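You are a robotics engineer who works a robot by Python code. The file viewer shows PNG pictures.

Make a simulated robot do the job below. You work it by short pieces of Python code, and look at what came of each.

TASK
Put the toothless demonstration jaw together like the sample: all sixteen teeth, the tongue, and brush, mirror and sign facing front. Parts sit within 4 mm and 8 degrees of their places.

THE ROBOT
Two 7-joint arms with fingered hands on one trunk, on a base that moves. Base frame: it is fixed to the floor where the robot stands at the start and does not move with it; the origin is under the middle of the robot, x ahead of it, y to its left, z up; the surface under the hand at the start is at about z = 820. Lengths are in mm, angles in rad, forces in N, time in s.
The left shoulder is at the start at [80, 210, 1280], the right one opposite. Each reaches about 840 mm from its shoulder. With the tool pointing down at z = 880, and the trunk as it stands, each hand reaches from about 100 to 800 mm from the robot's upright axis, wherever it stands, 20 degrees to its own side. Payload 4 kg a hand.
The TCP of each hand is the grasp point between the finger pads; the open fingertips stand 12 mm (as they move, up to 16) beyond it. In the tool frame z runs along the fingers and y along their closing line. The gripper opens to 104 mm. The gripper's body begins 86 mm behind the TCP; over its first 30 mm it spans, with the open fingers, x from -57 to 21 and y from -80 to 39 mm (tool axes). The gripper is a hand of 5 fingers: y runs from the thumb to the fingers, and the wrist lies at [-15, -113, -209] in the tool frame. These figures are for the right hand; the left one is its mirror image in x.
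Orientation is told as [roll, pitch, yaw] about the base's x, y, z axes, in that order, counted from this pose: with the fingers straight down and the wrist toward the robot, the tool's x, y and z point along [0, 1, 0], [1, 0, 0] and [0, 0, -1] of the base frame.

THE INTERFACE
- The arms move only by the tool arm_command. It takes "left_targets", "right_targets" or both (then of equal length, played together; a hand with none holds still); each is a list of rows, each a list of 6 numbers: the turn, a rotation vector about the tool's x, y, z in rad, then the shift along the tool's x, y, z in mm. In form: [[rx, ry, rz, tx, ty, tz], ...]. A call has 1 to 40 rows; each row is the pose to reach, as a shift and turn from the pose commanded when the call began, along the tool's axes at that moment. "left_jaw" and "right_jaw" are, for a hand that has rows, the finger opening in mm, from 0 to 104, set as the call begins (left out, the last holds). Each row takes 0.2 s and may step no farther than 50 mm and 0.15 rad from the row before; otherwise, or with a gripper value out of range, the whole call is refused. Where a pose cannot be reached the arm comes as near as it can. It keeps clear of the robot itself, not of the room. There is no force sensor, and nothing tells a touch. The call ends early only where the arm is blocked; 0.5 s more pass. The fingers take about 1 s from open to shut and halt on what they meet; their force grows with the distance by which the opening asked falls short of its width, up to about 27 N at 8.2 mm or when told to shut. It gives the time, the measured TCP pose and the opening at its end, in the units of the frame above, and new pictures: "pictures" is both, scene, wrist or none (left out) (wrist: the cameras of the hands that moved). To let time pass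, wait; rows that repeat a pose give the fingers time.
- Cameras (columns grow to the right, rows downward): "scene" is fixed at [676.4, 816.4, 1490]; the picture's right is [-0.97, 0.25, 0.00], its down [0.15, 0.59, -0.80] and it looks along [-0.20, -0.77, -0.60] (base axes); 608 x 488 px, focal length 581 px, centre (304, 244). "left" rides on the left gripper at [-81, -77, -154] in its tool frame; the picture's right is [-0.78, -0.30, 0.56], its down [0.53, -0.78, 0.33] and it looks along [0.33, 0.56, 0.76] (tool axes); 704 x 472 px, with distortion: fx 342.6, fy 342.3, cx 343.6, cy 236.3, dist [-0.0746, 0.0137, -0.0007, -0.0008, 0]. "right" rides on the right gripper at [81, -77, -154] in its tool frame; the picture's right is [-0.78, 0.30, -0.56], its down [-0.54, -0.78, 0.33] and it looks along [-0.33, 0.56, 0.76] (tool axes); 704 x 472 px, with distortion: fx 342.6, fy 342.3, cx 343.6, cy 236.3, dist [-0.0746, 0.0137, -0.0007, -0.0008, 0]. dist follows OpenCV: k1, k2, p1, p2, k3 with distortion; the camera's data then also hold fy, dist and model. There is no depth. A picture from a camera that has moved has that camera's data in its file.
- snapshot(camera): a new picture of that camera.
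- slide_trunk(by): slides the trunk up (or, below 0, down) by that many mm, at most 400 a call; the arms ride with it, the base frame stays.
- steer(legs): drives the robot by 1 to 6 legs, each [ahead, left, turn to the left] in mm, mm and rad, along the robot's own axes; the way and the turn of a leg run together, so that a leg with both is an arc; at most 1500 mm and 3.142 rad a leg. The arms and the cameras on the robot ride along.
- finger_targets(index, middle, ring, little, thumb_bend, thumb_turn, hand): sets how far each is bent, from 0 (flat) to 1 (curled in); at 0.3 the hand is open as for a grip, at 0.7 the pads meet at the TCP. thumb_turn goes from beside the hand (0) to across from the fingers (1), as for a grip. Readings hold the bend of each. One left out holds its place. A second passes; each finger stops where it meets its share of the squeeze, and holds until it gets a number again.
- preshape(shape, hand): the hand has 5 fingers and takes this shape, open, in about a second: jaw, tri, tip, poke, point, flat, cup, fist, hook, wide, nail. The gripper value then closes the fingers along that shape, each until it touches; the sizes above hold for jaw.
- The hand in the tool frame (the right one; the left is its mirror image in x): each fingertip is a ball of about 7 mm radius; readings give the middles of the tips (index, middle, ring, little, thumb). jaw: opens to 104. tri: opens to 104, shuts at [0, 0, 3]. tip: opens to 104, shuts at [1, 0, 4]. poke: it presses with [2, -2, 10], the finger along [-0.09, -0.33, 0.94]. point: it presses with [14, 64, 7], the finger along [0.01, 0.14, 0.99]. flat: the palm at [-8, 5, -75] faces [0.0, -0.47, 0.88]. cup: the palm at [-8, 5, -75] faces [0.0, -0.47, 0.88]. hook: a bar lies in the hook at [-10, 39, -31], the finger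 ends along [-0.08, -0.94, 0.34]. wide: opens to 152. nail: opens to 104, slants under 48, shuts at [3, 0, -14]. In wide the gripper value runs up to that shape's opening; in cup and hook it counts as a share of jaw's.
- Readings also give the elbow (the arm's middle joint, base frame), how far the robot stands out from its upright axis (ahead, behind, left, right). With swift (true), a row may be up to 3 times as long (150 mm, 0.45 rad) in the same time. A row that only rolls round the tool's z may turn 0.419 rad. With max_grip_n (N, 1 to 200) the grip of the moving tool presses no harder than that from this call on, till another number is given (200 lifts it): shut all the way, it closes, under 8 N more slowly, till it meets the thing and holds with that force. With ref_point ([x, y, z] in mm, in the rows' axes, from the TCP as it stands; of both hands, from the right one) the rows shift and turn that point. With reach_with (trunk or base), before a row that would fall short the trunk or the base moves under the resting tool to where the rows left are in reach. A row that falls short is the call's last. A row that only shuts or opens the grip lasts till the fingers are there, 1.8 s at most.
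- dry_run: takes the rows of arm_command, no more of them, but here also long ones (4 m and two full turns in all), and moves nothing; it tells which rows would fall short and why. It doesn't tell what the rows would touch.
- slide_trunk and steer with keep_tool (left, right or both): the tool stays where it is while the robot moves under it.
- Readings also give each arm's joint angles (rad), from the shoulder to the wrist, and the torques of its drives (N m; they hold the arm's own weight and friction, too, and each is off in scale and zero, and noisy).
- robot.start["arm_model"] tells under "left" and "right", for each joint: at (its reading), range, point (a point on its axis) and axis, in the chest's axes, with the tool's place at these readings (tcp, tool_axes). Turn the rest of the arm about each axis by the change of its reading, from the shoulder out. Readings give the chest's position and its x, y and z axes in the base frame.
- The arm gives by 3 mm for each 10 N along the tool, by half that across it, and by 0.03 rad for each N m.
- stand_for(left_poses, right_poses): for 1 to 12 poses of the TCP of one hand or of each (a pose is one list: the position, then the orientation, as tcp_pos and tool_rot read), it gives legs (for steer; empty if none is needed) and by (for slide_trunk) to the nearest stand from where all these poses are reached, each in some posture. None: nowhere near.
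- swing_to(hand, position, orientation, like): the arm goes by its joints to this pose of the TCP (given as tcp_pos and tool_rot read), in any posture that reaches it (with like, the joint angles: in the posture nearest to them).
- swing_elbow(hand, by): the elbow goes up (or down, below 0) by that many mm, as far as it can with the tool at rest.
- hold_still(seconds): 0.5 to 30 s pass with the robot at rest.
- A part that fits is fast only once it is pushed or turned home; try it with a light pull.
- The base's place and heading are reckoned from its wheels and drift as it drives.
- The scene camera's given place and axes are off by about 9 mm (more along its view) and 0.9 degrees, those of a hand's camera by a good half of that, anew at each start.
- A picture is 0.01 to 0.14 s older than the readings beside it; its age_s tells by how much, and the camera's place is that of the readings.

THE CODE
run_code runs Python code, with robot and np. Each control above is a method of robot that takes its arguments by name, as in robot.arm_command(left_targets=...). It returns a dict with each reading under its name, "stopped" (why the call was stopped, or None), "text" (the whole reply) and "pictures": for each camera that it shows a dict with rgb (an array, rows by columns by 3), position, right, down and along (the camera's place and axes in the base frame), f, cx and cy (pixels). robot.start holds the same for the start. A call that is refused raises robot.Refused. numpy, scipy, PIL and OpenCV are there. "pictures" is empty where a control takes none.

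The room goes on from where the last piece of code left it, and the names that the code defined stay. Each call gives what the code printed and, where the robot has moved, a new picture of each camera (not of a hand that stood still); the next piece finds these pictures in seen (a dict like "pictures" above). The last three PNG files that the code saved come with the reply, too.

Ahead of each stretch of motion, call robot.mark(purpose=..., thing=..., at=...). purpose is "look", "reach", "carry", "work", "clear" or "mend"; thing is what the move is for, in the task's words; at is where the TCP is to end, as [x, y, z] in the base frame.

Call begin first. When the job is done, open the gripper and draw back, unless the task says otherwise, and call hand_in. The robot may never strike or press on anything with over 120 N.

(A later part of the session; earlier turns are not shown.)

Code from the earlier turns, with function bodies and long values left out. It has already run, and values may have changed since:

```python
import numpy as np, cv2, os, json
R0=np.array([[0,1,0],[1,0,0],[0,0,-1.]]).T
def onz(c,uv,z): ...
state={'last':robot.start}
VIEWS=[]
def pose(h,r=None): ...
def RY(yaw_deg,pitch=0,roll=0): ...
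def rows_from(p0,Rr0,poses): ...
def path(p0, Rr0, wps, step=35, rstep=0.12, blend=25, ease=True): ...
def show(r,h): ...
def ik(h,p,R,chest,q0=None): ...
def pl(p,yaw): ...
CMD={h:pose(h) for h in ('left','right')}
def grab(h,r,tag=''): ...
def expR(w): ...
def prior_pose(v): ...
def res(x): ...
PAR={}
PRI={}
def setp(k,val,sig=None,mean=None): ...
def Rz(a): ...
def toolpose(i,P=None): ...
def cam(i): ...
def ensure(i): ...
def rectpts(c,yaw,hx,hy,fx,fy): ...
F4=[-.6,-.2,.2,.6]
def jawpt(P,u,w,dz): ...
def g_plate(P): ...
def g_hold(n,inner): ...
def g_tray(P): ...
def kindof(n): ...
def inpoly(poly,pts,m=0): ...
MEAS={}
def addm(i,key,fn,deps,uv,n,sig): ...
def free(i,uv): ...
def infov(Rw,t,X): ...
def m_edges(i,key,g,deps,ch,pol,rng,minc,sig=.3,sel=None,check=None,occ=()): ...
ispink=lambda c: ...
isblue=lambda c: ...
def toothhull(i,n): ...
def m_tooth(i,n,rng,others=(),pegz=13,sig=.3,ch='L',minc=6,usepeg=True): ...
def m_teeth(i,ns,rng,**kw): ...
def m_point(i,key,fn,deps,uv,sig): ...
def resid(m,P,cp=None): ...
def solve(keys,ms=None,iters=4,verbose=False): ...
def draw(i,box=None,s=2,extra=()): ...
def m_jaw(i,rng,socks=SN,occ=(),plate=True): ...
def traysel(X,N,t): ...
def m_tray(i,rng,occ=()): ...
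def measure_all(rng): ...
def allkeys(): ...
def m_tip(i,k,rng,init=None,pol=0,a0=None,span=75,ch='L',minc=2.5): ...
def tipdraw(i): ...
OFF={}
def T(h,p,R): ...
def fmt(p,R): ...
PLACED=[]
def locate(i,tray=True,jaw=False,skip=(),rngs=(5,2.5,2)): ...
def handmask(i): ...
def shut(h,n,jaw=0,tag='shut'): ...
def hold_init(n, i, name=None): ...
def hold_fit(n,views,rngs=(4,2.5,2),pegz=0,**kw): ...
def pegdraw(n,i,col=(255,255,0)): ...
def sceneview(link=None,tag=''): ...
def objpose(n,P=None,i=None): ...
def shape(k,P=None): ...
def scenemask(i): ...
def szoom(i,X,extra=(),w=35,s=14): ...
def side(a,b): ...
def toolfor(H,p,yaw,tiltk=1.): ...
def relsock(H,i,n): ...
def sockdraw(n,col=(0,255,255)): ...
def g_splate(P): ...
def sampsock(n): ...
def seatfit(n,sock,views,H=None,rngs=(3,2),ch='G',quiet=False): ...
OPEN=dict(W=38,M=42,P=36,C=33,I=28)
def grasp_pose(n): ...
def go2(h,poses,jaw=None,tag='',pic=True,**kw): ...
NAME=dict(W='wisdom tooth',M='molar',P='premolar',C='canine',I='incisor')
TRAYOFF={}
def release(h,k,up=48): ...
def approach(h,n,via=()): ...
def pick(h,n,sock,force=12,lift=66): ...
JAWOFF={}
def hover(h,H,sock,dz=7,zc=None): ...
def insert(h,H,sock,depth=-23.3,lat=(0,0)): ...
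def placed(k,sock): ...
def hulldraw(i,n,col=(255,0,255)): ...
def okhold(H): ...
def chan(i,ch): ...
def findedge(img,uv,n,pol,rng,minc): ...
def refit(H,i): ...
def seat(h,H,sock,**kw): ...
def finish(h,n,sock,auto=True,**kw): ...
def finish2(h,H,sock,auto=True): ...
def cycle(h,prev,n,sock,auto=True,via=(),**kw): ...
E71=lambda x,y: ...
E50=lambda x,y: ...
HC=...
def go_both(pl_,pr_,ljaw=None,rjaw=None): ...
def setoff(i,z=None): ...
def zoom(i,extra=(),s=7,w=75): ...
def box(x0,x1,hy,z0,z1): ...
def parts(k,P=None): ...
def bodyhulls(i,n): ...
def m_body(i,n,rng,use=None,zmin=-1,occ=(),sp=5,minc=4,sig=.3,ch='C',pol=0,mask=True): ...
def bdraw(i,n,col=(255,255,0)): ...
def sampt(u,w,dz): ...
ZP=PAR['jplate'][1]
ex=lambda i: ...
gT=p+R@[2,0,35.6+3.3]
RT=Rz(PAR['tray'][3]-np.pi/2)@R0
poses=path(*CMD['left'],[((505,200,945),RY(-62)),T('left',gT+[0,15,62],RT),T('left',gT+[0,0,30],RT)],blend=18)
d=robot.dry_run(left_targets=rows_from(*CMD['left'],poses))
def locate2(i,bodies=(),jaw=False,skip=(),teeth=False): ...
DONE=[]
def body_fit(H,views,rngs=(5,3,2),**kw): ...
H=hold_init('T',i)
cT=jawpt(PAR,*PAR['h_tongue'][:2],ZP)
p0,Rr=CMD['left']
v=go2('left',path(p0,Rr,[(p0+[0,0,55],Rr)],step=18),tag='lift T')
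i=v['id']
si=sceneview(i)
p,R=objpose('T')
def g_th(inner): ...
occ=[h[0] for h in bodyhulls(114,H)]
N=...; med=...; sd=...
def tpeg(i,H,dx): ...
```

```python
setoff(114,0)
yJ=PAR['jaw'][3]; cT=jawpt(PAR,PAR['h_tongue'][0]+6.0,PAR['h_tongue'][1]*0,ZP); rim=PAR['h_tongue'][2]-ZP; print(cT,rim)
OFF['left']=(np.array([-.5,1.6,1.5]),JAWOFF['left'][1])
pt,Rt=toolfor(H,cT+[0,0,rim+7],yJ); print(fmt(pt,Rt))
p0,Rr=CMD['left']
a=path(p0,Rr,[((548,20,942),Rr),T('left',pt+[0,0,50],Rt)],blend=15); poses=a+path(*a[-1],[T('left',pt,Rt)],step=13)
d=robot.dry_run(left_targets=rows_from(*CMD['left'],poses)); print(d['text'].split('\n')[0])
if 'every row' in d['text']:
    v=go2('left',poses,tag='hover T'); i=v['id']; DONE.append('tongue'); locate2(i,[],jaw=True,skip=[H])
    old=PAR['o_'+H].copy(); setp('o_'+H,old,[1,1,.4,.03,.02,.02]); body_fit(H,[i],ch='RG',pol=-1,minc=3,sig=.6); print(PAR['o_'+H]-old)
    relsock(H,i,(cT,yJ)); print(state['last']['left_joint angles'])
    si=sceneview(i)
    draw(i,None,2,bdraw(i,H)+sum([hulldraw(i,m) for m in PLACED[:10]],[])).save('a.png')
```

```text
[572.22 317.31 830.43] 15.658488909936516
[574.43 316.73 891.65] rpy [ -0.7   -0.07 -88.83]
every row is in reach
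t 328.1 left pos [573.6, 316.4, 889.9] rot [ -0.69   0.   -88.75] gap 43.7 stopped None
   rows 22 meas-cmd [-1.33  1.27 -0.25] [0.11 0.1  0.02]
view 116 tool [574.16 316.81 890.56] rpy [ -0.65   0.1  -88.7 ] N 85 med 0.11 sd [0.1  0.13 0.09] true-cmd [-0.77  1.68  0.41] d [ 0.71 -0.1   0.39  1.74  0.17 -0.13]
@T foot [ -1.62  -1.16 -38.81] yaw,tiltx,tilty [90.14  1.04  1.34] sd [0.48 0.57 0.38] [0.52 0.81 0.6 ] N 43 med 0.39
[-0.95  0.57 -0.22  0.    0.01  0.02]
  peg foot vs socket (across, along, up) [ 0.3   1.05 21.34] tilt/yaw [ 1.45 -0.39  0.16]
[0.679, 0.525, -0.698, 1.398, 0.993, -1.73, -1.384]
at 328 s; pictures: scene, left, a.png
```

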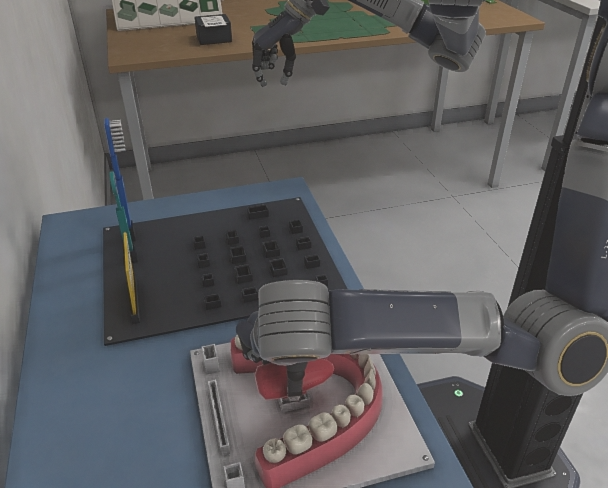

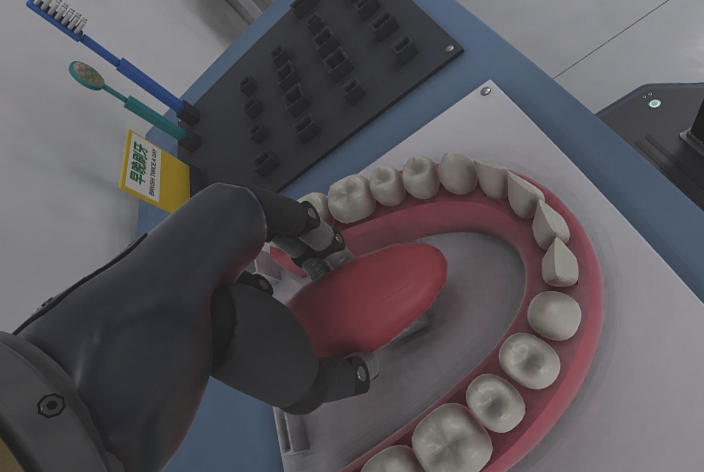

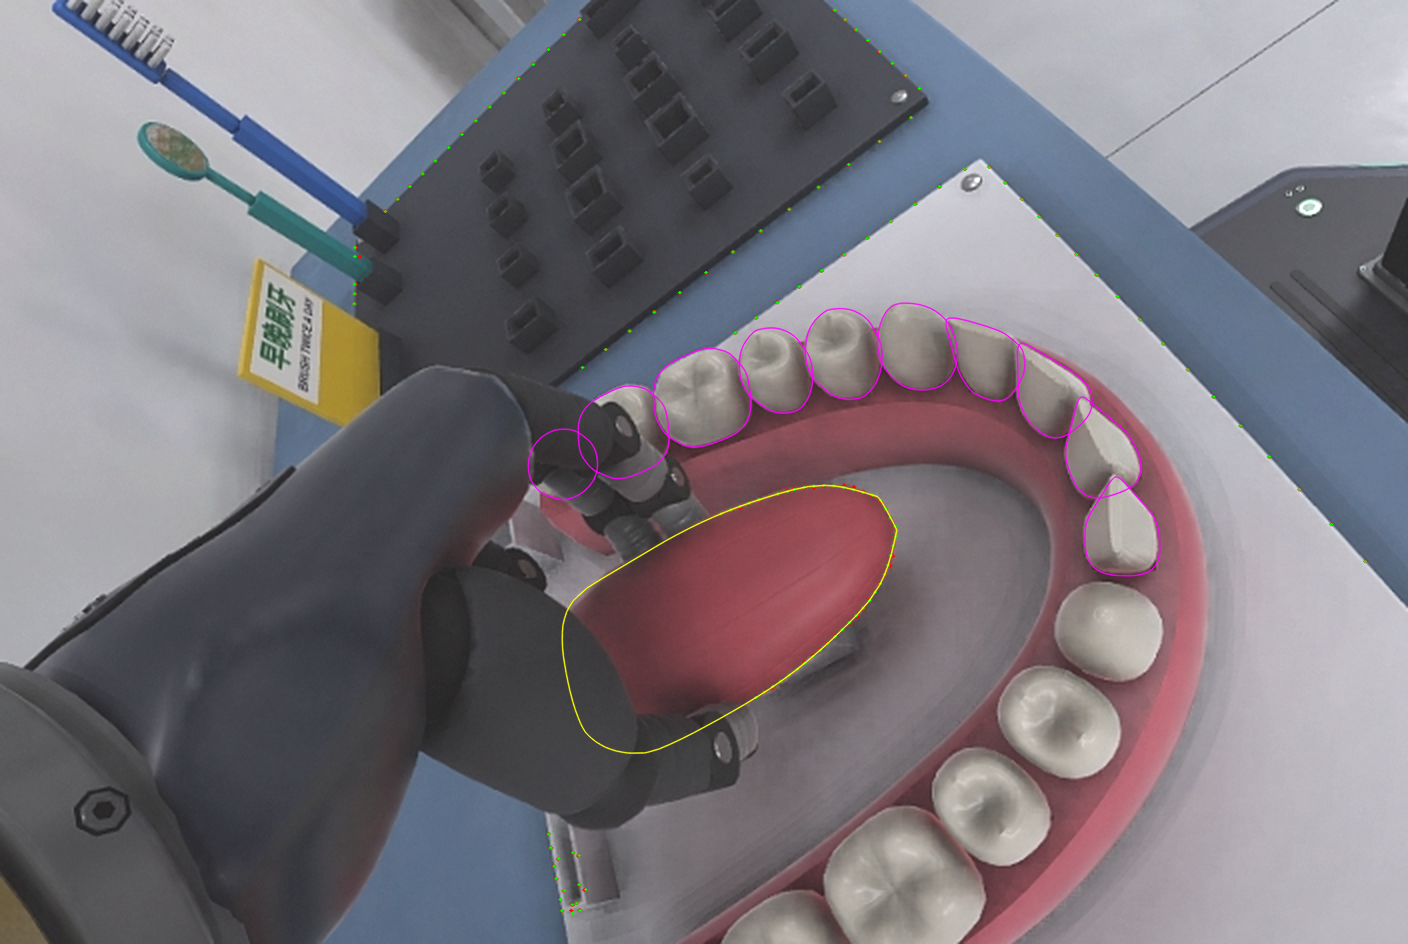

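```python
PAR['o_'+H][:]=(PAR['o_'+H]+old)/2; relsock(H,116,(cT,yJ))
im1=szoom(si,cT+[0,0,25],tpeg(si,H,-6.0),26,12)
setoff(116); OFF['left'][0][2]=1.0
wps=[T('left',*toolfor(H,cT+[0,0,dz],yJ)) for dz in (rim+3,-1.5)]
robot.mark(purpose='work',thing='tongue (press home)',at=[float(x) for x in wps[-1][0]])
v=go2('left',path(*CMD['left'],wps,step=6,blend=2),tag='seated T'); i=v['id']; locate2(i,[],jaw=True,skip=[H]); relsock(H,i,(cT,yJ)); print(v['tips'])
setp('o_Tj',np.r_[cT,yJ,0,0],[2,2,3,.03,.02,.02])
si=sceneview(i)
side(im1,szoom(si,cT+[0,0,25],bdraw(si,'Tj',(0,255,0)),45,7)).save('a.png')
draw(i,(260,200,520,420),4,bdraw(i,H)+bdraw(i,'Tj',(0,255,0))).save('b.png')
```

```text
peg foot vs socket (across, along, up) [ 0.03  0.62 21.46] tilt/yaw [ 0.81 -0.22  0.14]
t 329.7 left pos [574.3, 316.3, 867.6] rot [ -0.74  -0.74 -88.75] gap 44.0 stopped None
   rows 6 meas-cmd [-0.74  1.3   0.99] [ 0.18 -0.06  0.16]
view 118 tool [574.53 316.5  868.01] rpy [ -0.96  -0.58 -88.67] N 82 med 0.11 sd [0.08 0.15 0.09] true-cmd [-0.51  1.5   1.4 ] d [ 0.8  -0.5   0.07  2.25  2.46  0.15]
  peg foot vs socket (across, along, up) [ 0.21 -0.11 -1.1 ] tilt/yaw [0.13 0.09 0.18]
[[ -9.   27.7   4.2]
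 [  8.4  29.5   3. ]
 [ 25.3  -4.  -64.9]
 [ 36.8  -5.7 -70.9]
 [ -1.3 -30.7   3.4]]
at 330 s; pictures: scene, left, a.png, b.png
```

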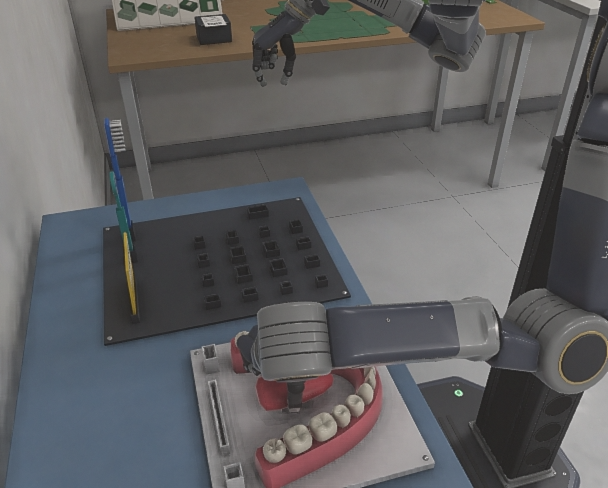

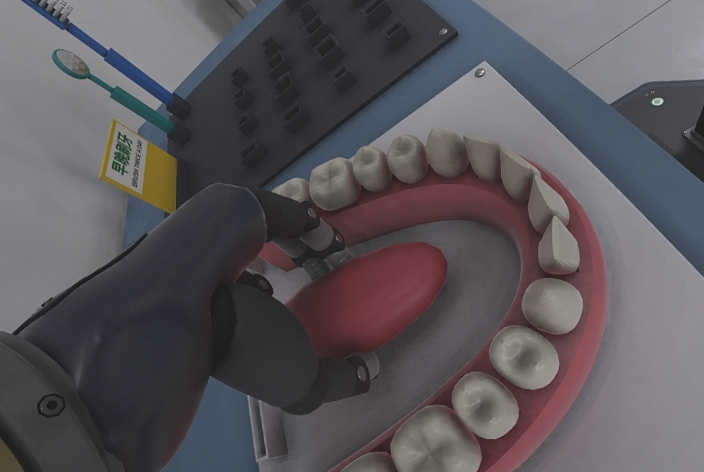

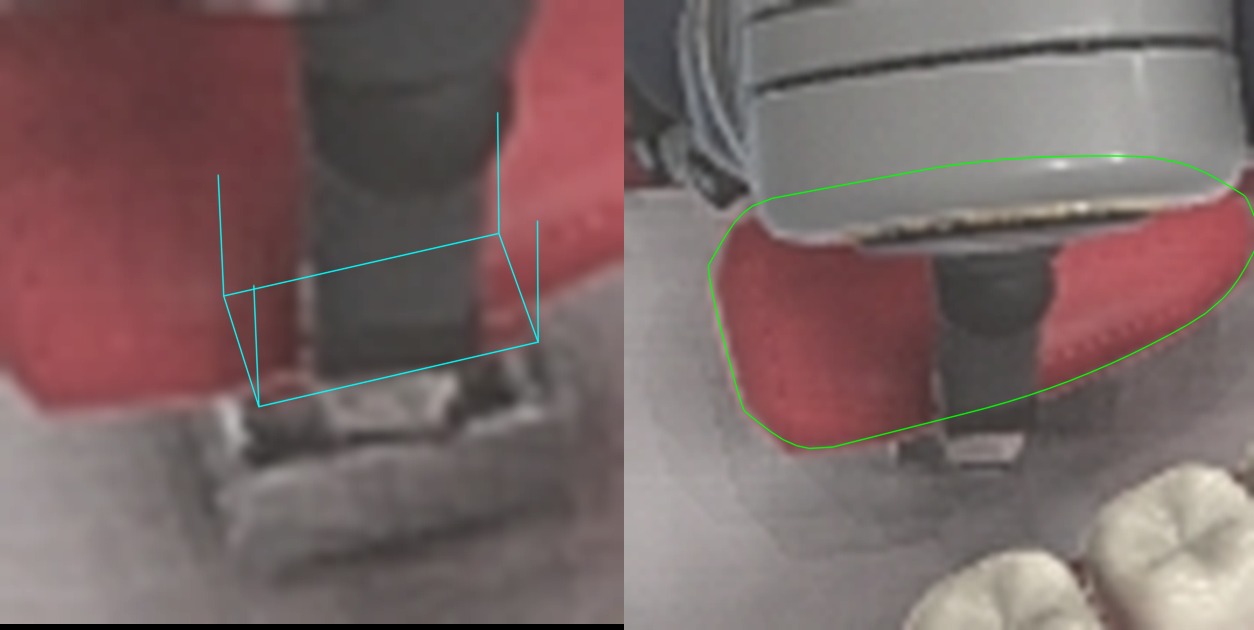

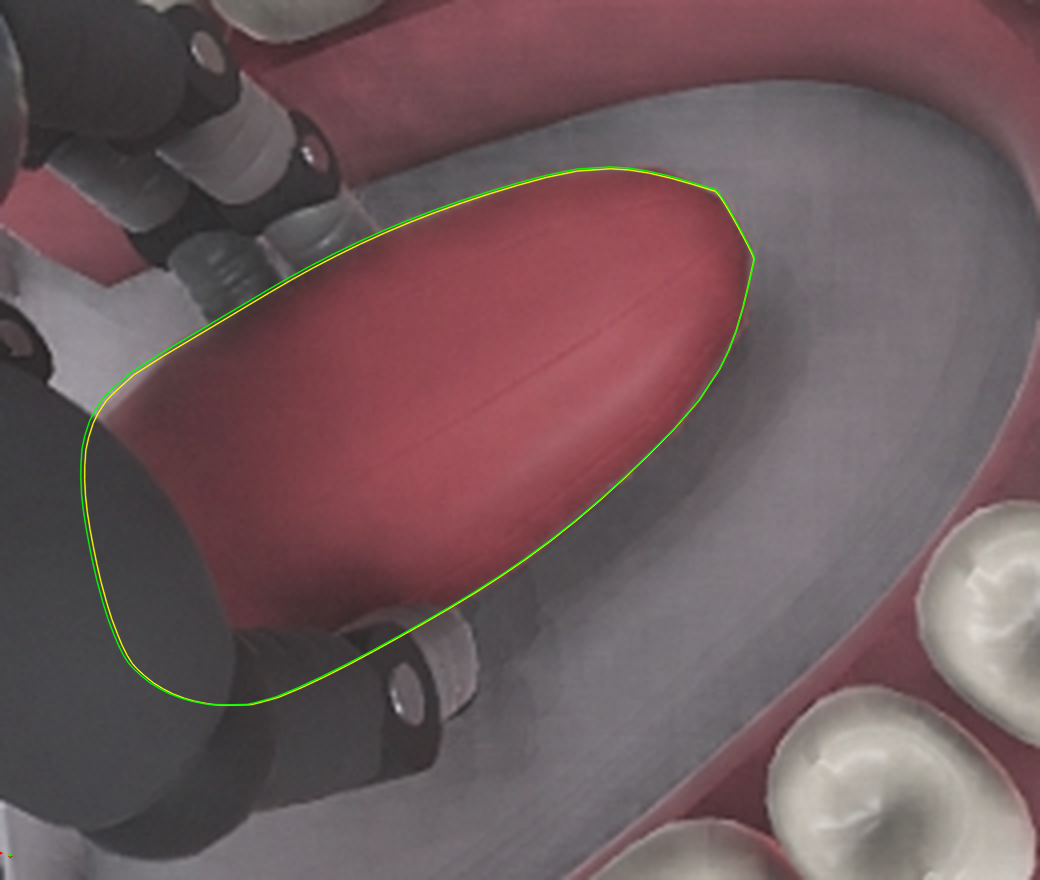

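```python
OPEN['T']=64; NAME['T']='tongue'
v=release('left','T',up=68); i=v['id']; locate2(i,[],jaw=True,skip=['Tj'])
body_fit('Tj',[i],ch='RG',pol=-1,minc=3,sig=.6); print('tongue vs place',Rz(-yJ)@(PAR['o_Tj'][:3]-cT))
draw(i,None,2,bdraw(i,'Tj')+sum([hulldraw(i,m) for m in PLACED],[])).save('a.png')
print('R mirror',robot.stand_for(right_poses=[pl((662,415,995),1),pl((662,415,1040),1),pl((775,-69,990),1),pl((775,-69,1060),1)])['text'])
print('R brush',robot.stand_for(right_poses=[pl((667,224,1055),1),pl((667,224,1110),1),pl((773,-140,1050),1),pl((773,-140,1110),1)])['text'])
print('L sign',robot.stand_for(left_poses=[pl((768,46,918),1),pl((768,46,980),1),pl((668,320,925),1),pl((668,320,990),1)])['text'])
print('L mirror',robot.stand_for(left_poses=[pl((662,415,995),1),pl((662,415,1040),1),pl((775,-69,990),1),pl((775,-69,1060),1)])['text'])
print(state['last']['chest position'],state['last']['robot x, y, heading'])
```

```text
t 332.5 left pos [573.3, 315.2, 933.9] rot [ -0.86  -0.74 -88.75] gap 63.9 stopped None
   rows 8 meas-cmd [-1.74  0.2  -0.71] [0.18 0.05 0.16]
view 120 tool [573.7  315.78 935.61] rpy [ -0.93  -0.57 -88.74] N 103 med 0.09 sd [0.12 0.13 0.11] true-cmd [-1.33  0.78  1.  ] d [ 0.3   0.6   0.68  2.7   1.25 -0.1 ]
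Tj foot [572.71 316.82 829.09] yaw,tiltx,tilty [ 1.67  0.24 -0.11] sd [0.57 0.6  0.66] [0.34 0.73 0.79] N 68 med 0.25
tongue vs place [ 0.48 -0.5  -1.34]
R mirror legs: [[75.0, 75.0, 0.0]]
by: 0.0
R brush legs: []
by: 0.0
L sign legs: [[75.0, -75.0, 0.0]]
by: 0.0
L mirror legs: [[150.0, -75.0, 0.0]]
by: 0.0
[121.8, 138.9, 1278.9] [120.1, 138.9, -0.001]
at 333 s; pictures: scene, left, a.png
```

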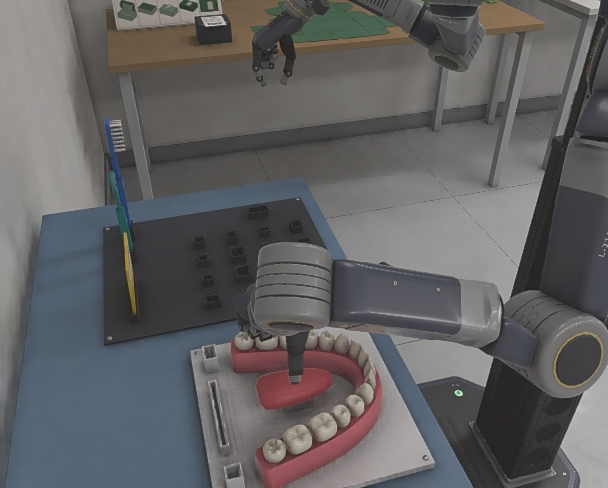

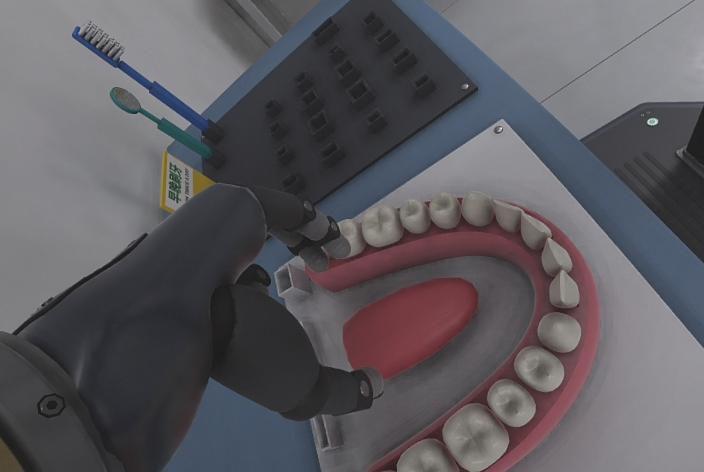

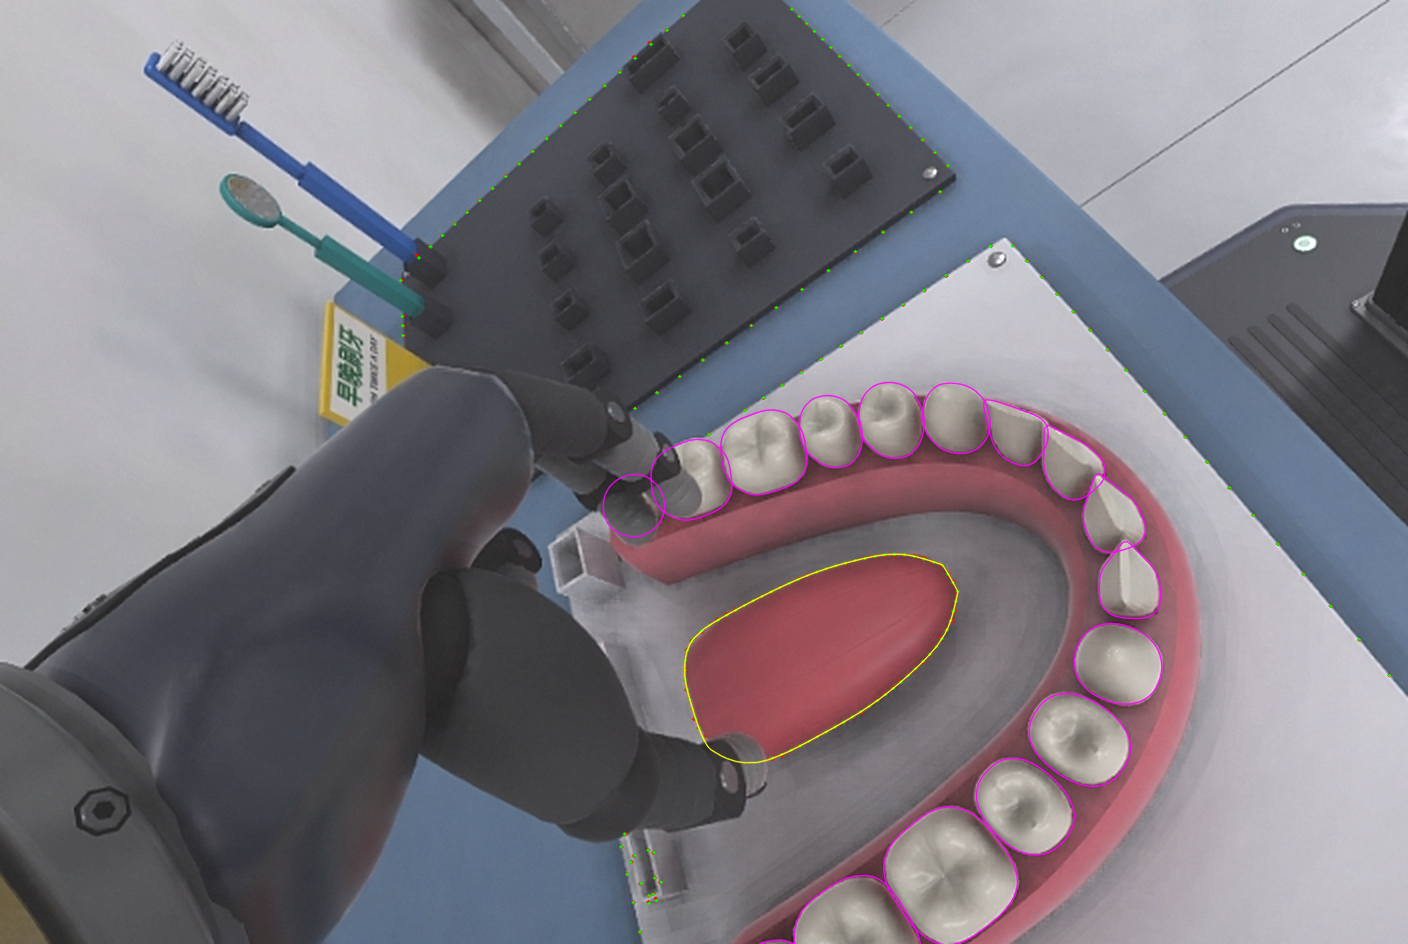

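```python
print('leg',onz(cam(74),[(105,350),(88,343)],0))
print('base outline',onz(cam(102),[(592,210),(592,300),(622,170),(668,137),(704,133)],230))
print('wooden table corner',onz(cam(111),[(193,30)],780))
q0=np.array(state['last']['left_joint angles'])
for ch in [(122,-11,1279),(122,-41,1279)]:
    print(ch)
    for p in [(768,46,918),(768,46,990),(668,320,925),(668,320,990),(775,-69,990),(775,-69,1060),(662,415,995),(662,415,1060),(773,-140,1050),(773,-140,1110),(667,224,1056),(667,224,1115)]:
        q,e=ik('left',np.array(p),RY(1),np.array(ch)); print('  ',p,q,round(e,1))
```

```text
leg [[ 425.69 -256.47    0.  ]
 [ 428.2  -209.67    0.  ]]
base outline [[ 365.85   42.05  230.  ]
 [ 374.07  234.23  230.  ]
 [ 306.02  -45.09  230.  ]
 [ 221.2  -109.36  230.  ]
 [ 165.06 -106.44  230.  ]]
wooden table corner [[  803.77 -1147.86   780.  ]]
(122, -11, 1279)
   (768, 46, 918) [-0.18  0.75 -0.23  1.04 -0.1  -1.18  0.42] 0.0
   (768, 46, 990) [-0.18  0.84 -0.22  1.14 -0.07 -1.37  0.39] 0.0
   (668, 320, 925) [ 0.35  0.44  0.02  1.52  0.21 -1.36 -0.33] 0.0
   (668, 320, 990) [ 0.35  0.56  0.01  1.6   0.2  -1.55 -0.29] 0.0
   (775, -69, 990) [-0.4   1.02 -0.27  0.82 -0.13 -1.29  0.62] 0.0
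   (775, -69, 1060) [-0.4   1.13 -0.26  0.86 -0.11 -1.43  0.58] 0.0
   (662, 415, 995) [ 0.52  0.67  0.09  1.44  0.29 -1.56 -0.51] 0.0
   (662, 415, 1060) [ 0.53  0.81  0.08  1.47  0.28 -1.72 -0.46] 0.0
   (773, -140, 1050) [-0.54  1.26 -0.28  0.57 -0.14 -1.31  0.71] 0.0
   (773, -140, 1110) [-0.54  1.37 -0.28  0.56 -0.12 -1.41  0.67] 0.0
   (667, 224, 1056) [ 0.18  0.66 -0.09  1.74  0.1  -1.75 -0.02] 0.0
   (667, 224, 1115) [ 0.17  0.83 -0.08  1.73  0.11 -1.91 -0.01] 0.0
(122, -41, 1279)
   (768, 46, 918) [-0.12  0.72 -0.21  1.09 -0.07 -1.18  0.35] 0.0
   (768, 46, 990) [-0.12  0.81 -0.2   1.18 -0.05 -1.37  0.32] 0.0
   (668, 320, 925) [ 0.4   0.48  0.04  1.47  0.24 -1.36 -0.41] 0.0
   (668, 320, 990) [ 0.41  0.59  0.04  1.55  0.23 -1.55 -0.36] 0.0
   (775, -69, 990) [-0.34  0.97 -0.25  0.92 -0.12 -1.31  0.56] 0.0
   (775, -69, 1060) [-0.34  1.08 -0.24  0.96 -0.1  -1.46  0.52] 0.0
   (662, 415, 995) [ 0.57  0.72  0.1   1.36  0.31 -1.55 -0.58] 0.0
   (662, 415, 1060) [ 0.58  0.85  0.09  1.39  0.3  -1.7  -0.52] 0.0
   (773, -140, 1050) [-0.48  1.18 -0.27  0.72 -0.13 -1.37  0.66] 0.0
   (773, -140, 1110) [-0.48  1.3  -0.26  0.71 -0.11 -1.47  0.62] 0.0
   (667, 224, 1056) [ 0.23  0.67 -0.05  1.72  0.13 -1.75 -0.09] 0.0
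   (667, 224, 1115) [ 0.23  0.84 -0.05  1.71  0.14 -1.9  -0.07] 0.0
at 333 s; pictures: none, as the robot has not moved
```

```python
p,R=objpose('S'); gS=p+R@[0,0,106.3-13]+[0,0,3.3]; print(gS)
robot.mark(purpose='reach',thing='sign',at=[float(x) for x in gS])
b0=np.array(state['last']['robot x, y, heading'])
r=robot.steer(legs=[[0,-180,0]]); state['last']=r; print(r['stopped'],r['robot x, y, heading'],r['chest position']); show(r,'left'); show(r,'right')
b1=np.array(r['robot x, y, heading']); dth=b1[2]-b0[2]
for h in ('left','right'):
    pc,Rc_=CMD[h]; CMD[h]=(Rz(dth)@(pc-np.r_[b0[:2],0])+np.r_[b1[:2],0],Rz(dth)@Rc_); print(h,pose(h)[0]-CMD[h][0])
NB=len(VIEWS); setp('base2',[0,0,0],[3,3,5])
def toolpose(i,P=None):
    P=P or PAR; v=VIEWS[i]; d=P['v%d'%i]
    if 'pp' not in v: v['pp']=prior_pose(v)
    p,R=v['pp']; p=p+d[:3]; R=expR(d[3:]/1000)@R
    if v['tag']=='start' or i>=NB:
        b=P['base'] if i<NB else P['base2']; Z=Rz(b[2]/1000); p=Z@p+[b[0],b[1],0]; R=Z@R
    return p,R
def vdeps(i):
    v=VIEWS[i]
    if v['cam']=='scene': return ['scene']
    return ['v%d'%i,'he_'+v['cam']]+(['base'] if v['tag']=='start' else [])+(['base2'] if i>=NB else [])
v=grab('left',r,'after step'); v['cmd']=CMD['left']; i=v['id']
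locate2(i,['S','R','B'],jaw=True)
sd,med,N=solve(['base2','v%d'%i],[m for (j,k),m in MEAS.items() if j==i],iters=2); print(PAR['base2'],sd['base2'])
locate2(i,['S','R','B'],jaw=True); setoff(i,0)
draw(i,None,2).save('a.png')
```

```text
[768.15  46.06 920.28]
None [121.2, -37.7, -0.004] [119.9, -39.3, 1279.3]
t 334.6 left pos [571.8, 137.2, 935.6] rot [ -0.86  -0.63 -88.81] gap 63.9 stopped None
t 334.6 right pos [435.6, -559.5, 1007.7] rot [ 0.4   0.17 -5.21] gap 30.8 stopped None
left [-4.86  0.17  0.99]
right [-3.94 -1.94 -2.3 ]
view 121 tool [573.86 136.25 935.8 ] rpy [ -0.89  -0.54 -88.71] N 147 med 0.22 sd [0.12 0.05 0.15] true-cmd [-2.8  -0.78  1.19] d [ 2.81 -0.8  -0.24  1.91 -0.12  0.13]
[ 2.8  -0.6  -0.34] [0.62 0.97 1.41]
view 121 tool [574.02 136.24 935.89] rpy [ -0.93  -0.52 -88.73] N 147 med 0.23 sd [0.11 0.05 0.15] true-cmd [-2.64 -0.79  1.28] d [ 0.13 -0.02 -0.15  2.13  0.5   0.11]
at 335 s; pictures: scene, right, left, a.png
```

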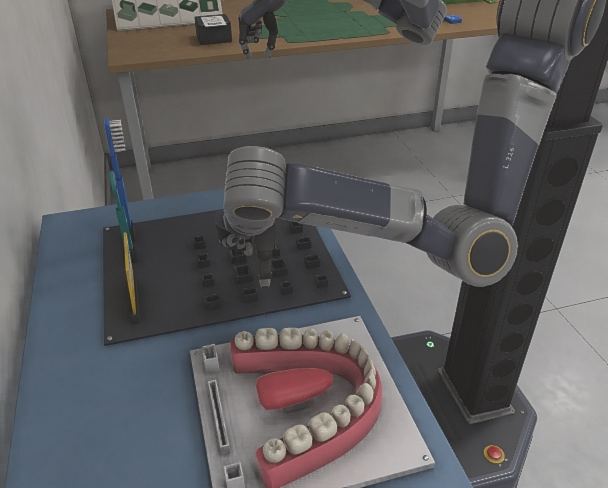

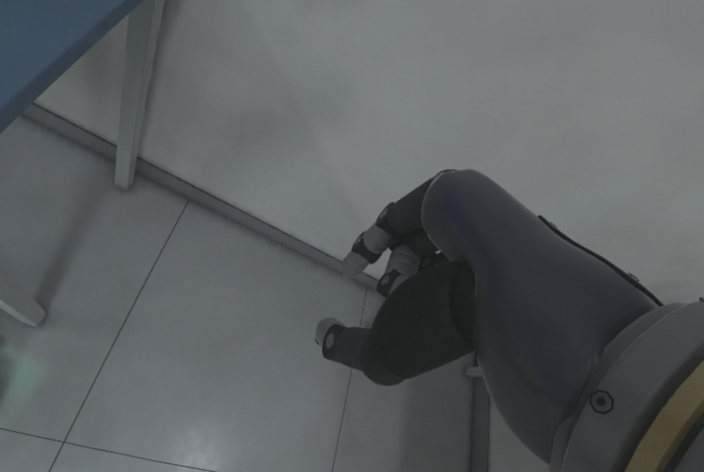

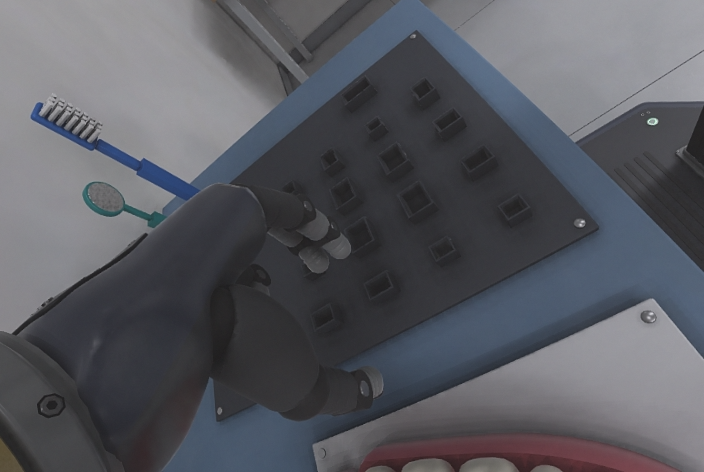

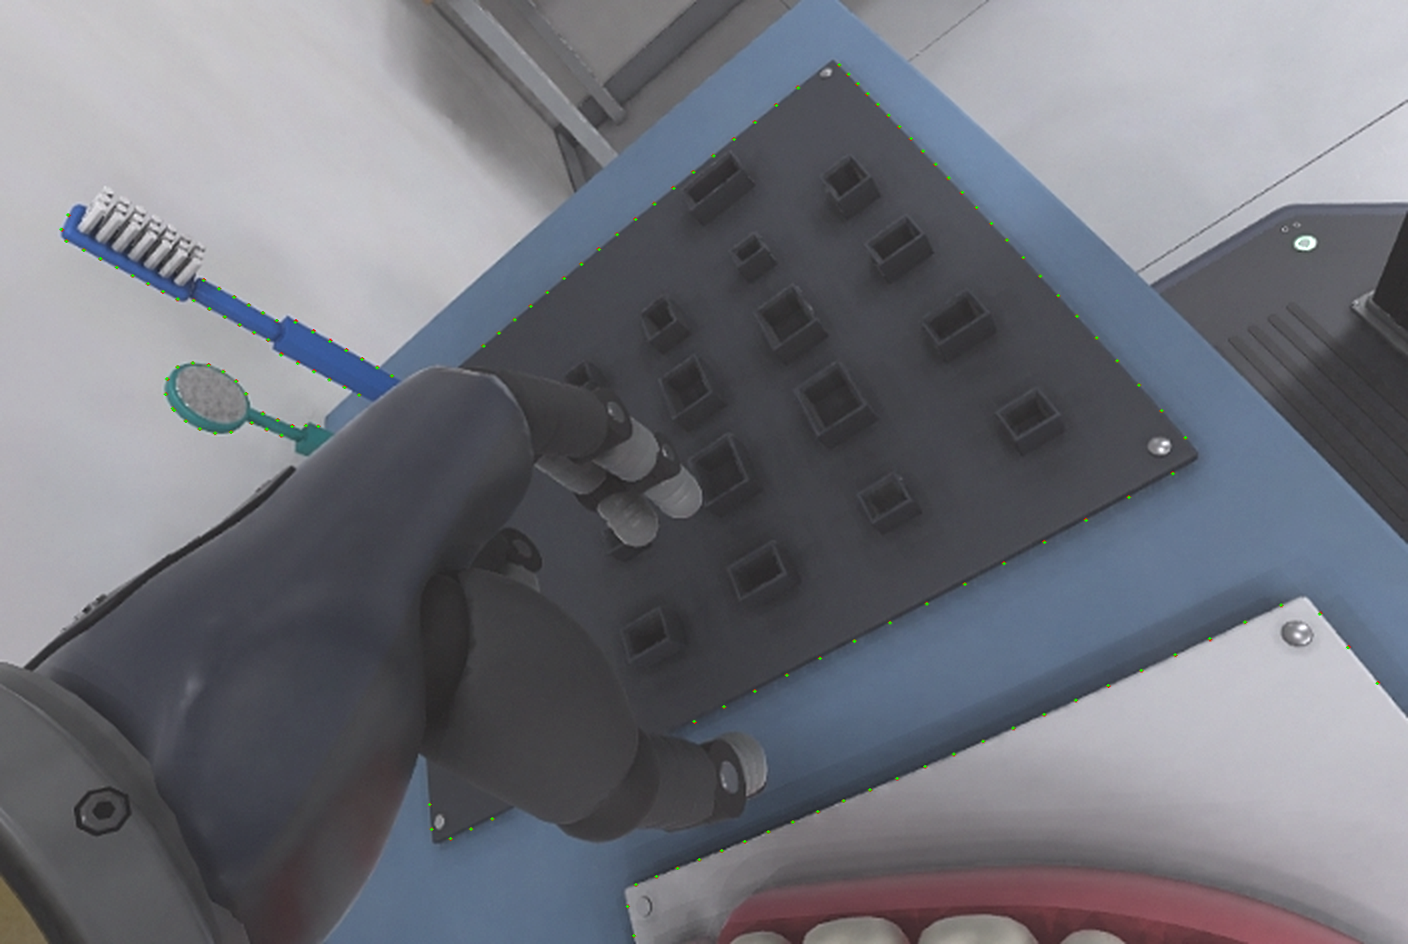

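```python
p,R=objpose('S'); RS=R@R0; ax=R[:,2]; gS=p+R@[-.5,0,106.3-13+3.3]
poses=path(*CMD['left'],[T('left',(690,78,972),RY(-25)),T('left',gS+ax*52+[-6,2,0],RS),T('left',gS+ax*32,RS)],blend=15)
d=robot.dry_run(left_targets=rows_from(*CMD['left'],poses)); print(d['text'].split('\n')[0])
v=go2('left',poses,jaw=26,tag='pre S'); i=v['id']; print(v['tips'])
locate2(i,['S','R','B']); setoff(i,0)
draw(i,None,2,bdraw(i,'S')+tipdraw(i)).save('a.png')
```

```text
every row is in reach
t 338.2 left pos [762.3, 48.9, 947.7] rot [-0.17 -2.69  1.38] gap 26.8 stopped None
   rows 16 meas-cmd [-6.32  2.08 -3.22] [0.25 0.14 0.45]
[[ -8.4  20.5   4.4]
 [  9.2  20.4   3.7]
 [ 25.2  -7.4 -54.8]
 [ 36.4  -8.3 -61.9]
 [  0.6 -21.3   3.4]]
view 122 tool [765.35  46.48 949.85] rpy [-0.21 -2.83  1.25] N 122 med 0.19 sd [0.07 0.03 0.07] true-cmd [-3.27 -0.34 -1.07] d [ 0.16 -1.22  1.57 -1.   -2.01 -1.53]
at 338 s; pictures: scene, left, a.png
```

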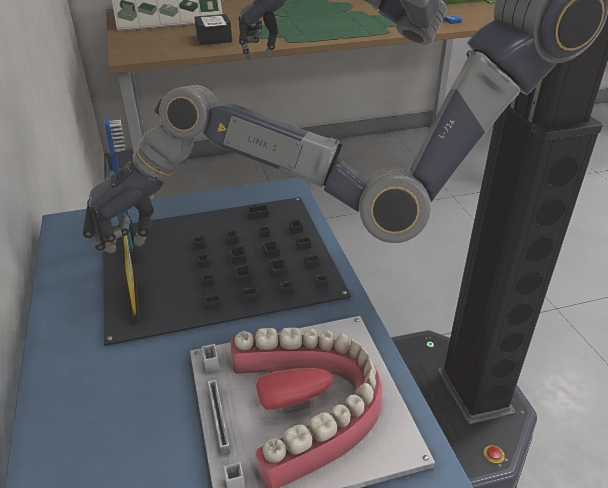

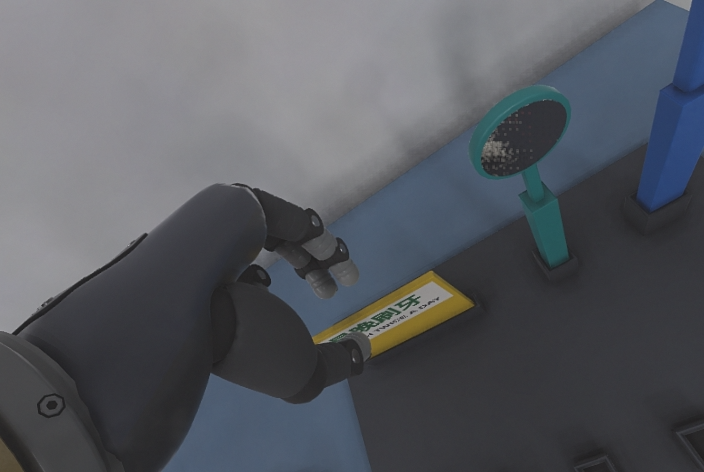

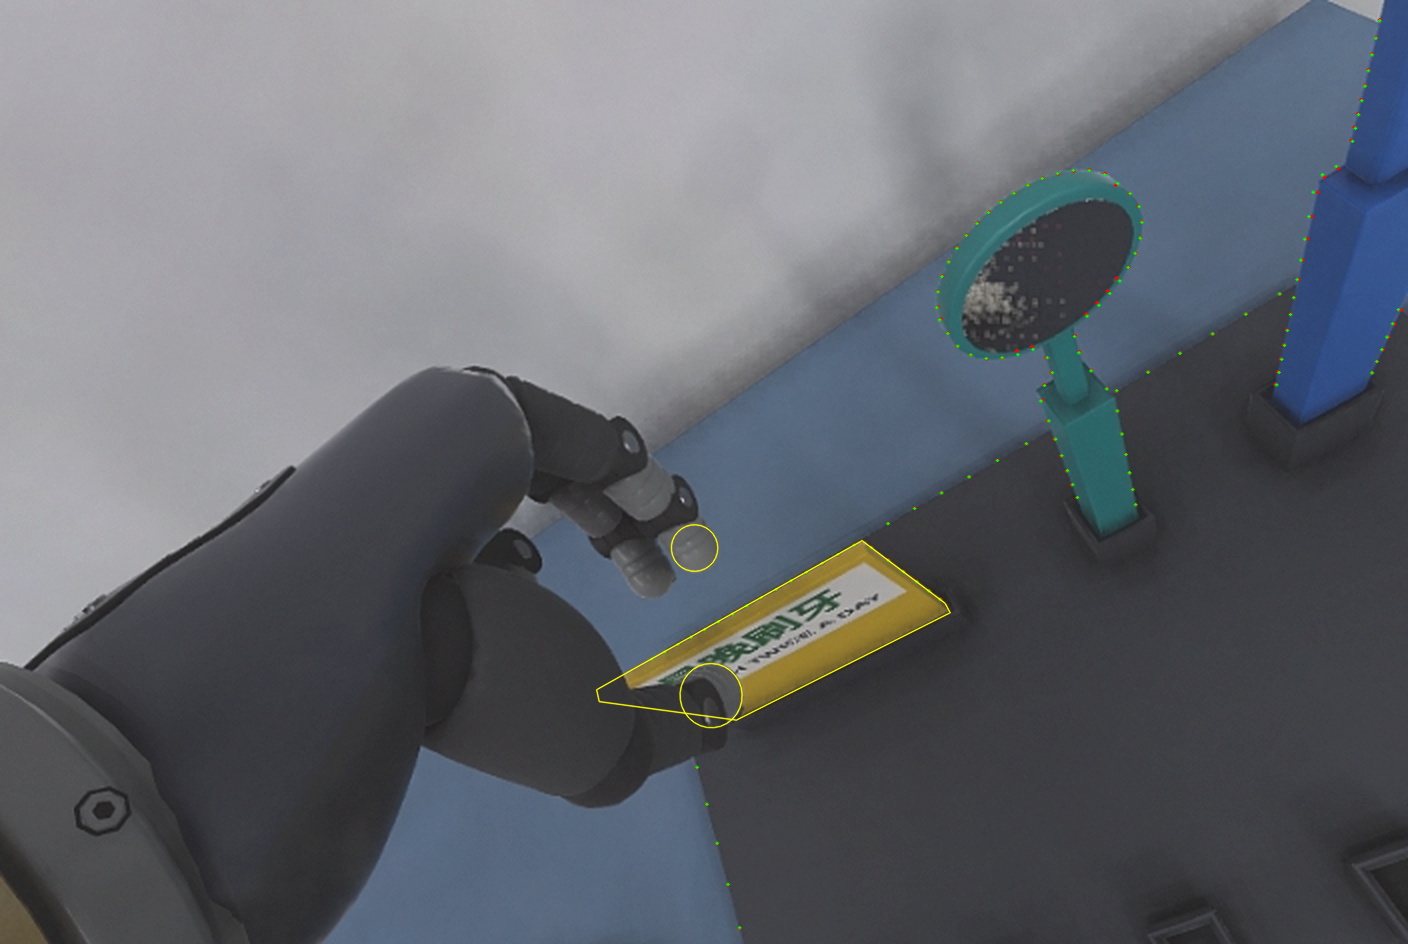

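```python
OFF['left'][0][2]=0.3
v=go2('left',path(*CMD['left'],[T('left',gS,RS)],step=13),tag='around S'); i=v['id']; locate2(i,['S','R','B']); setoff(i)
H=hold_init('S',i); print(PAR['o_'+H]); PRI['o_'+H][1][:]=[4,2,.7,.05,.04,.08]
v=shut('left',14); i=v['id']; locate2(i,['R','B'],skip=[H]); print(v['tips'][[0,1,4]])
cS=jawpt(PAR,PAR['h_sign'][0],0,ZP)
robot.mark(purpose='carry',thing='sign',at=[float(x) for x in cS+[0,0,96.6]])
p0,Rr=CMD['left']; v=go2('left',path(p0,Rr,[(p0+ax*26,Rr),(p0+ax*26+[-6,0,34],RY(1.2))],step=15,blend=8),tag='lift S'); i=v['id']; locate2(i,['R','B'],skip=[H]); print(v['tips'][[0,1,4]])
PAR['b_S'][3]=3.5; PRI['b_S'][0][3]=3.5
si=sceneview(i); scenemask(si)
body_fit(H,[i,si],rngs=(8,4,2),sp=5,minc=6)
side(draw(i,(290,220,520,420),4,bdraw(i,H)),szoom(si,toolpose(i)[0]-[0,0,45],bdraw(si,H),55,7)).save('a.png')
```

```text
t 339.4 left pos [765.8, 48.7, 919.4] rot [-0.06 -2.69  1.15] gap 26.8 stopped None
   rows 5 meas-cmd [-4.97  2.31 -0.55] [0.19 0.01 0.2 ]
view 123 tool [768.24  46.21 919.8 ] rpy [-0.15 -2.77  1.24] N 125 med 0.22 sd [0.07 0.03 0.06] true-cmd [-2.53 -0.17 -0.15] d [ 0.23 -1.68 -0.12 -0.97 -0.6   0.28]
[ -0.33   0.05 -96.11   0.     0.     0.  ]
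t 341.3 left pos [765.9, 48.8, 919.4] rot [-0.06 -2.81  1.15] gap 0.5 stopped None
   tips [-9.6, 4.9, 3.5] [0.0, -8.8, 2.3]
   view 124
view 124 tool [768.49  46.34 919.62] rpy [-0.2  -2.81  1.21] N 110 med 0.24 sd [0.13 0.03 0.07] true-cmd [-2.28 -0.05 -0.33] d [ 0.43 -1.7  -0.32 -1.79  0.12 -0.24]
[[-9.6  4.9  3.5]
 [10.   5.1  3.4]
 [ 0.  -8.8  2.3]]
t 343.2 left pos [760.2, 48.0, 979.6] rot [0.11 0.   1.26] gap 0.4 stopped None
   rows 7 meas-cmd [-3.34  1.63 -0.33] [0.11 0.   0.06]
view 125 tool [762.61  46.18 980.24] rpy [ 0.22 -0.09  1.28] N 99 med 0.31 sd [0.16 0.05 0.12] true-cmd [-0.92 -0.19  0.32] d [-0.34 -0.48  0.77  0.45 -1.1   0.5 ]
[[-9.6  4.9  3.5]
 [10.   5.1  3.4]
 [ 0.  -8.8  2.3]]
@S foot [ -5.89   0.   -95.27] yaw,tiltx,tilty [0.2  0.06 2.63] sd [0.07 0.12 0.25] [0.07 0.08 0.05] N 84 med 0.07
at 343 s; pictures: scene, left, a.png
```

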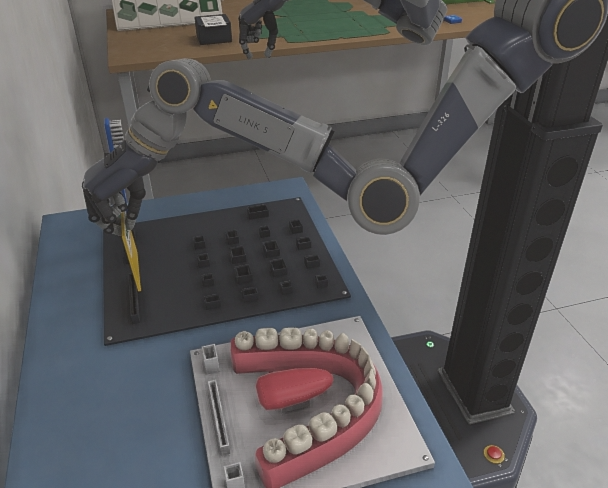

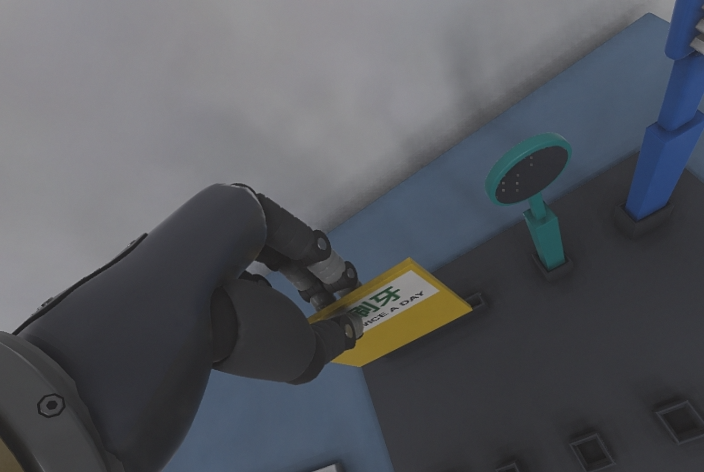

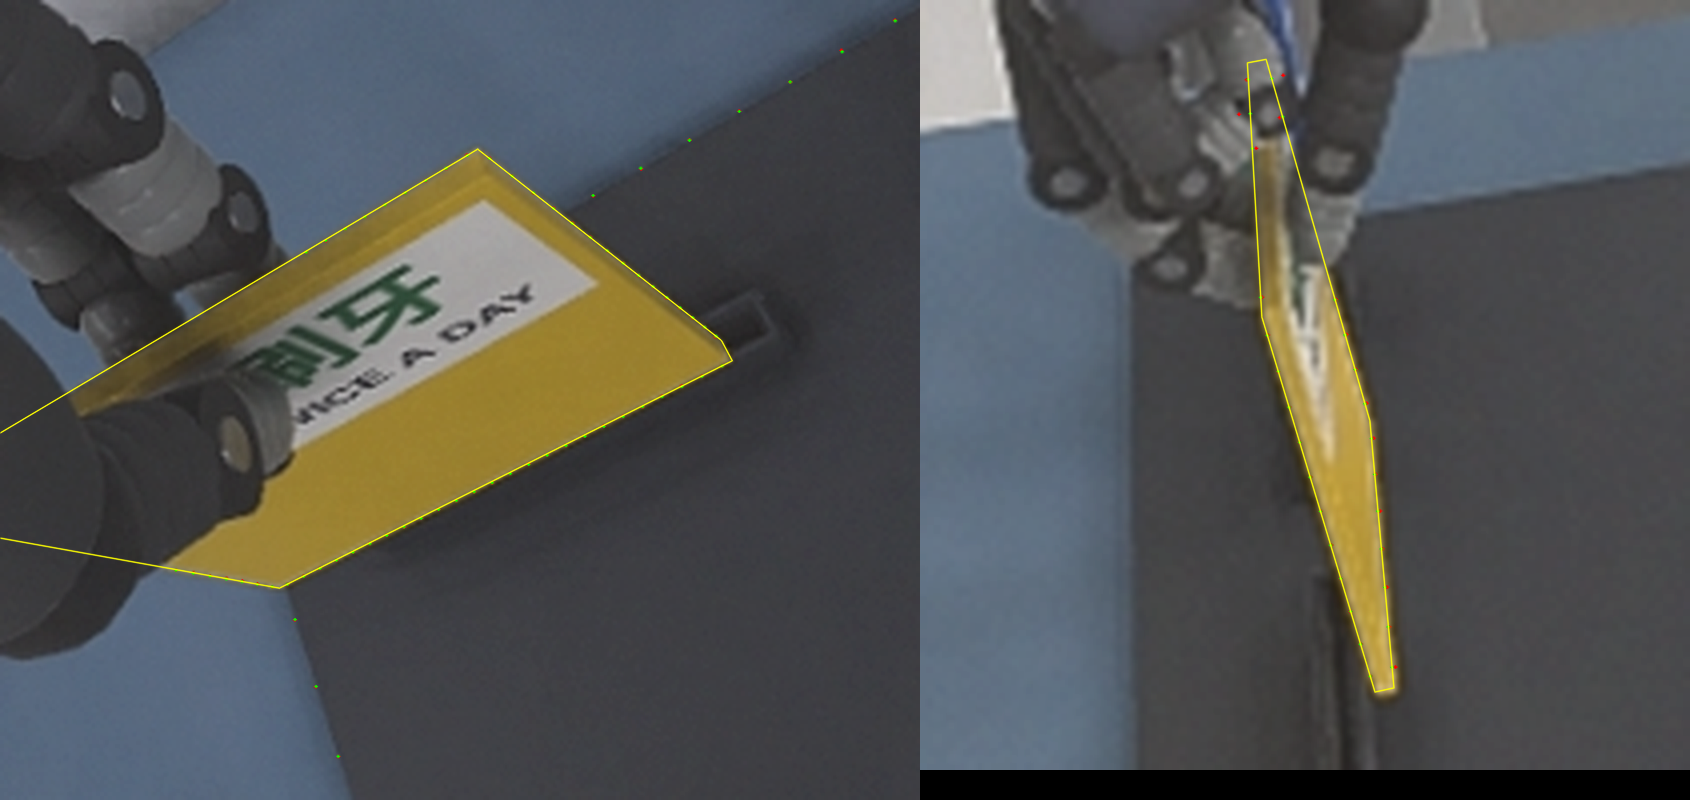

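```python
def holdraw(n,col=(0,255,255)):
    q=PAR['h_'+n]; return [(np.array([jawpt(PAR,q[0]+a*q[3],q[1]+b*q[4],q[2]) for a,b in ((1,1),(-1,1),(-1,-1),(1,-1),(1,1))]),col)]
setoff(125); OFF['left'][0][:]=[-1.6,.3,.6]
cS=jawpt(PAR,PAR['h_sign'][0],PAR['h_sign'][1],ZP); rim=PAR['h_sign'][2]-ZP
pt,Rt=toolfor(H,cS+[0,0,rim+6],yJ); print(fmt(pt,Rt))
p0,Rr=CMD['left']
a=path(p0,Rr,[T('left',pt+[6,-10,30],Rt)],step=30); poses=a+path(*a[-1],[T('left',pt,Rt)],step=12)
v=go2('left',poses,tag='hover S'); i=v['id']; locate2(i,[],jaw=True,skip=[H]); print(v['tips'][[0,1,4]])
old=PAR['o_'+H].copy(); setp('o_'+H,old,[2,1.5,.4,.03,.03,.04]); si=sceneview(i); scenemask(si)
body_fit(H,[i],rngs=(4,2,2),sp=5,minc=6); print(PAR['o_'+H]-old); relsock(H,i,(cS,yJ))
draw(i,None,2,bdraw(i,H)+holdraw('sign')).save('a.png'); szoom(si,cS+[0,0,50],bdraw(si,H)+holdraw('sign'),70,6).save('b.png')
```

```text
[669.69 319.75 950.49] rpy [-0.06 -2.63  1.08]
t 346.9 left pos [663.5, 321.0, 951.2] rot [-0.23 -2.23  1.26] gap 0.0 stopped None
   rows 17 meas-cmd [-7.79  1.55  1.31] [0.05 0.31 0.26]
view 127 tool [666.8  319.85 950.83] rpy [-0.21 -2.25  1.33] N 111 med 0.25 sd [0.12 0.11 0.13] true-cmd [-4.49  0.4   0.94] d [-0.21 -0.26  0.11  0.85 -0.56  1.23]
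[[-8.8  4.   4.1]
 [10.   5.1  3.4]
 [ 0.5 -8.8  3.3]]
@S foot [ -5.44  -0.57 -95.41] yaw,tiltx,tilty [-0.69 -0.43  2.21] sd [0.1  0.16 0.33] [0.07 0.09 0.06] N 56 med 0.08
[ 0.45 -0.57 -0.14 -0.02 -0.01 -0.01]
  peg foot vs socket (across, along, up) [-3.06 -0.61 24.86] tilt/yaw [-0.64 -0.05 -0.65]
at 347 s; pictures: scene, left, a.png, b.png
```

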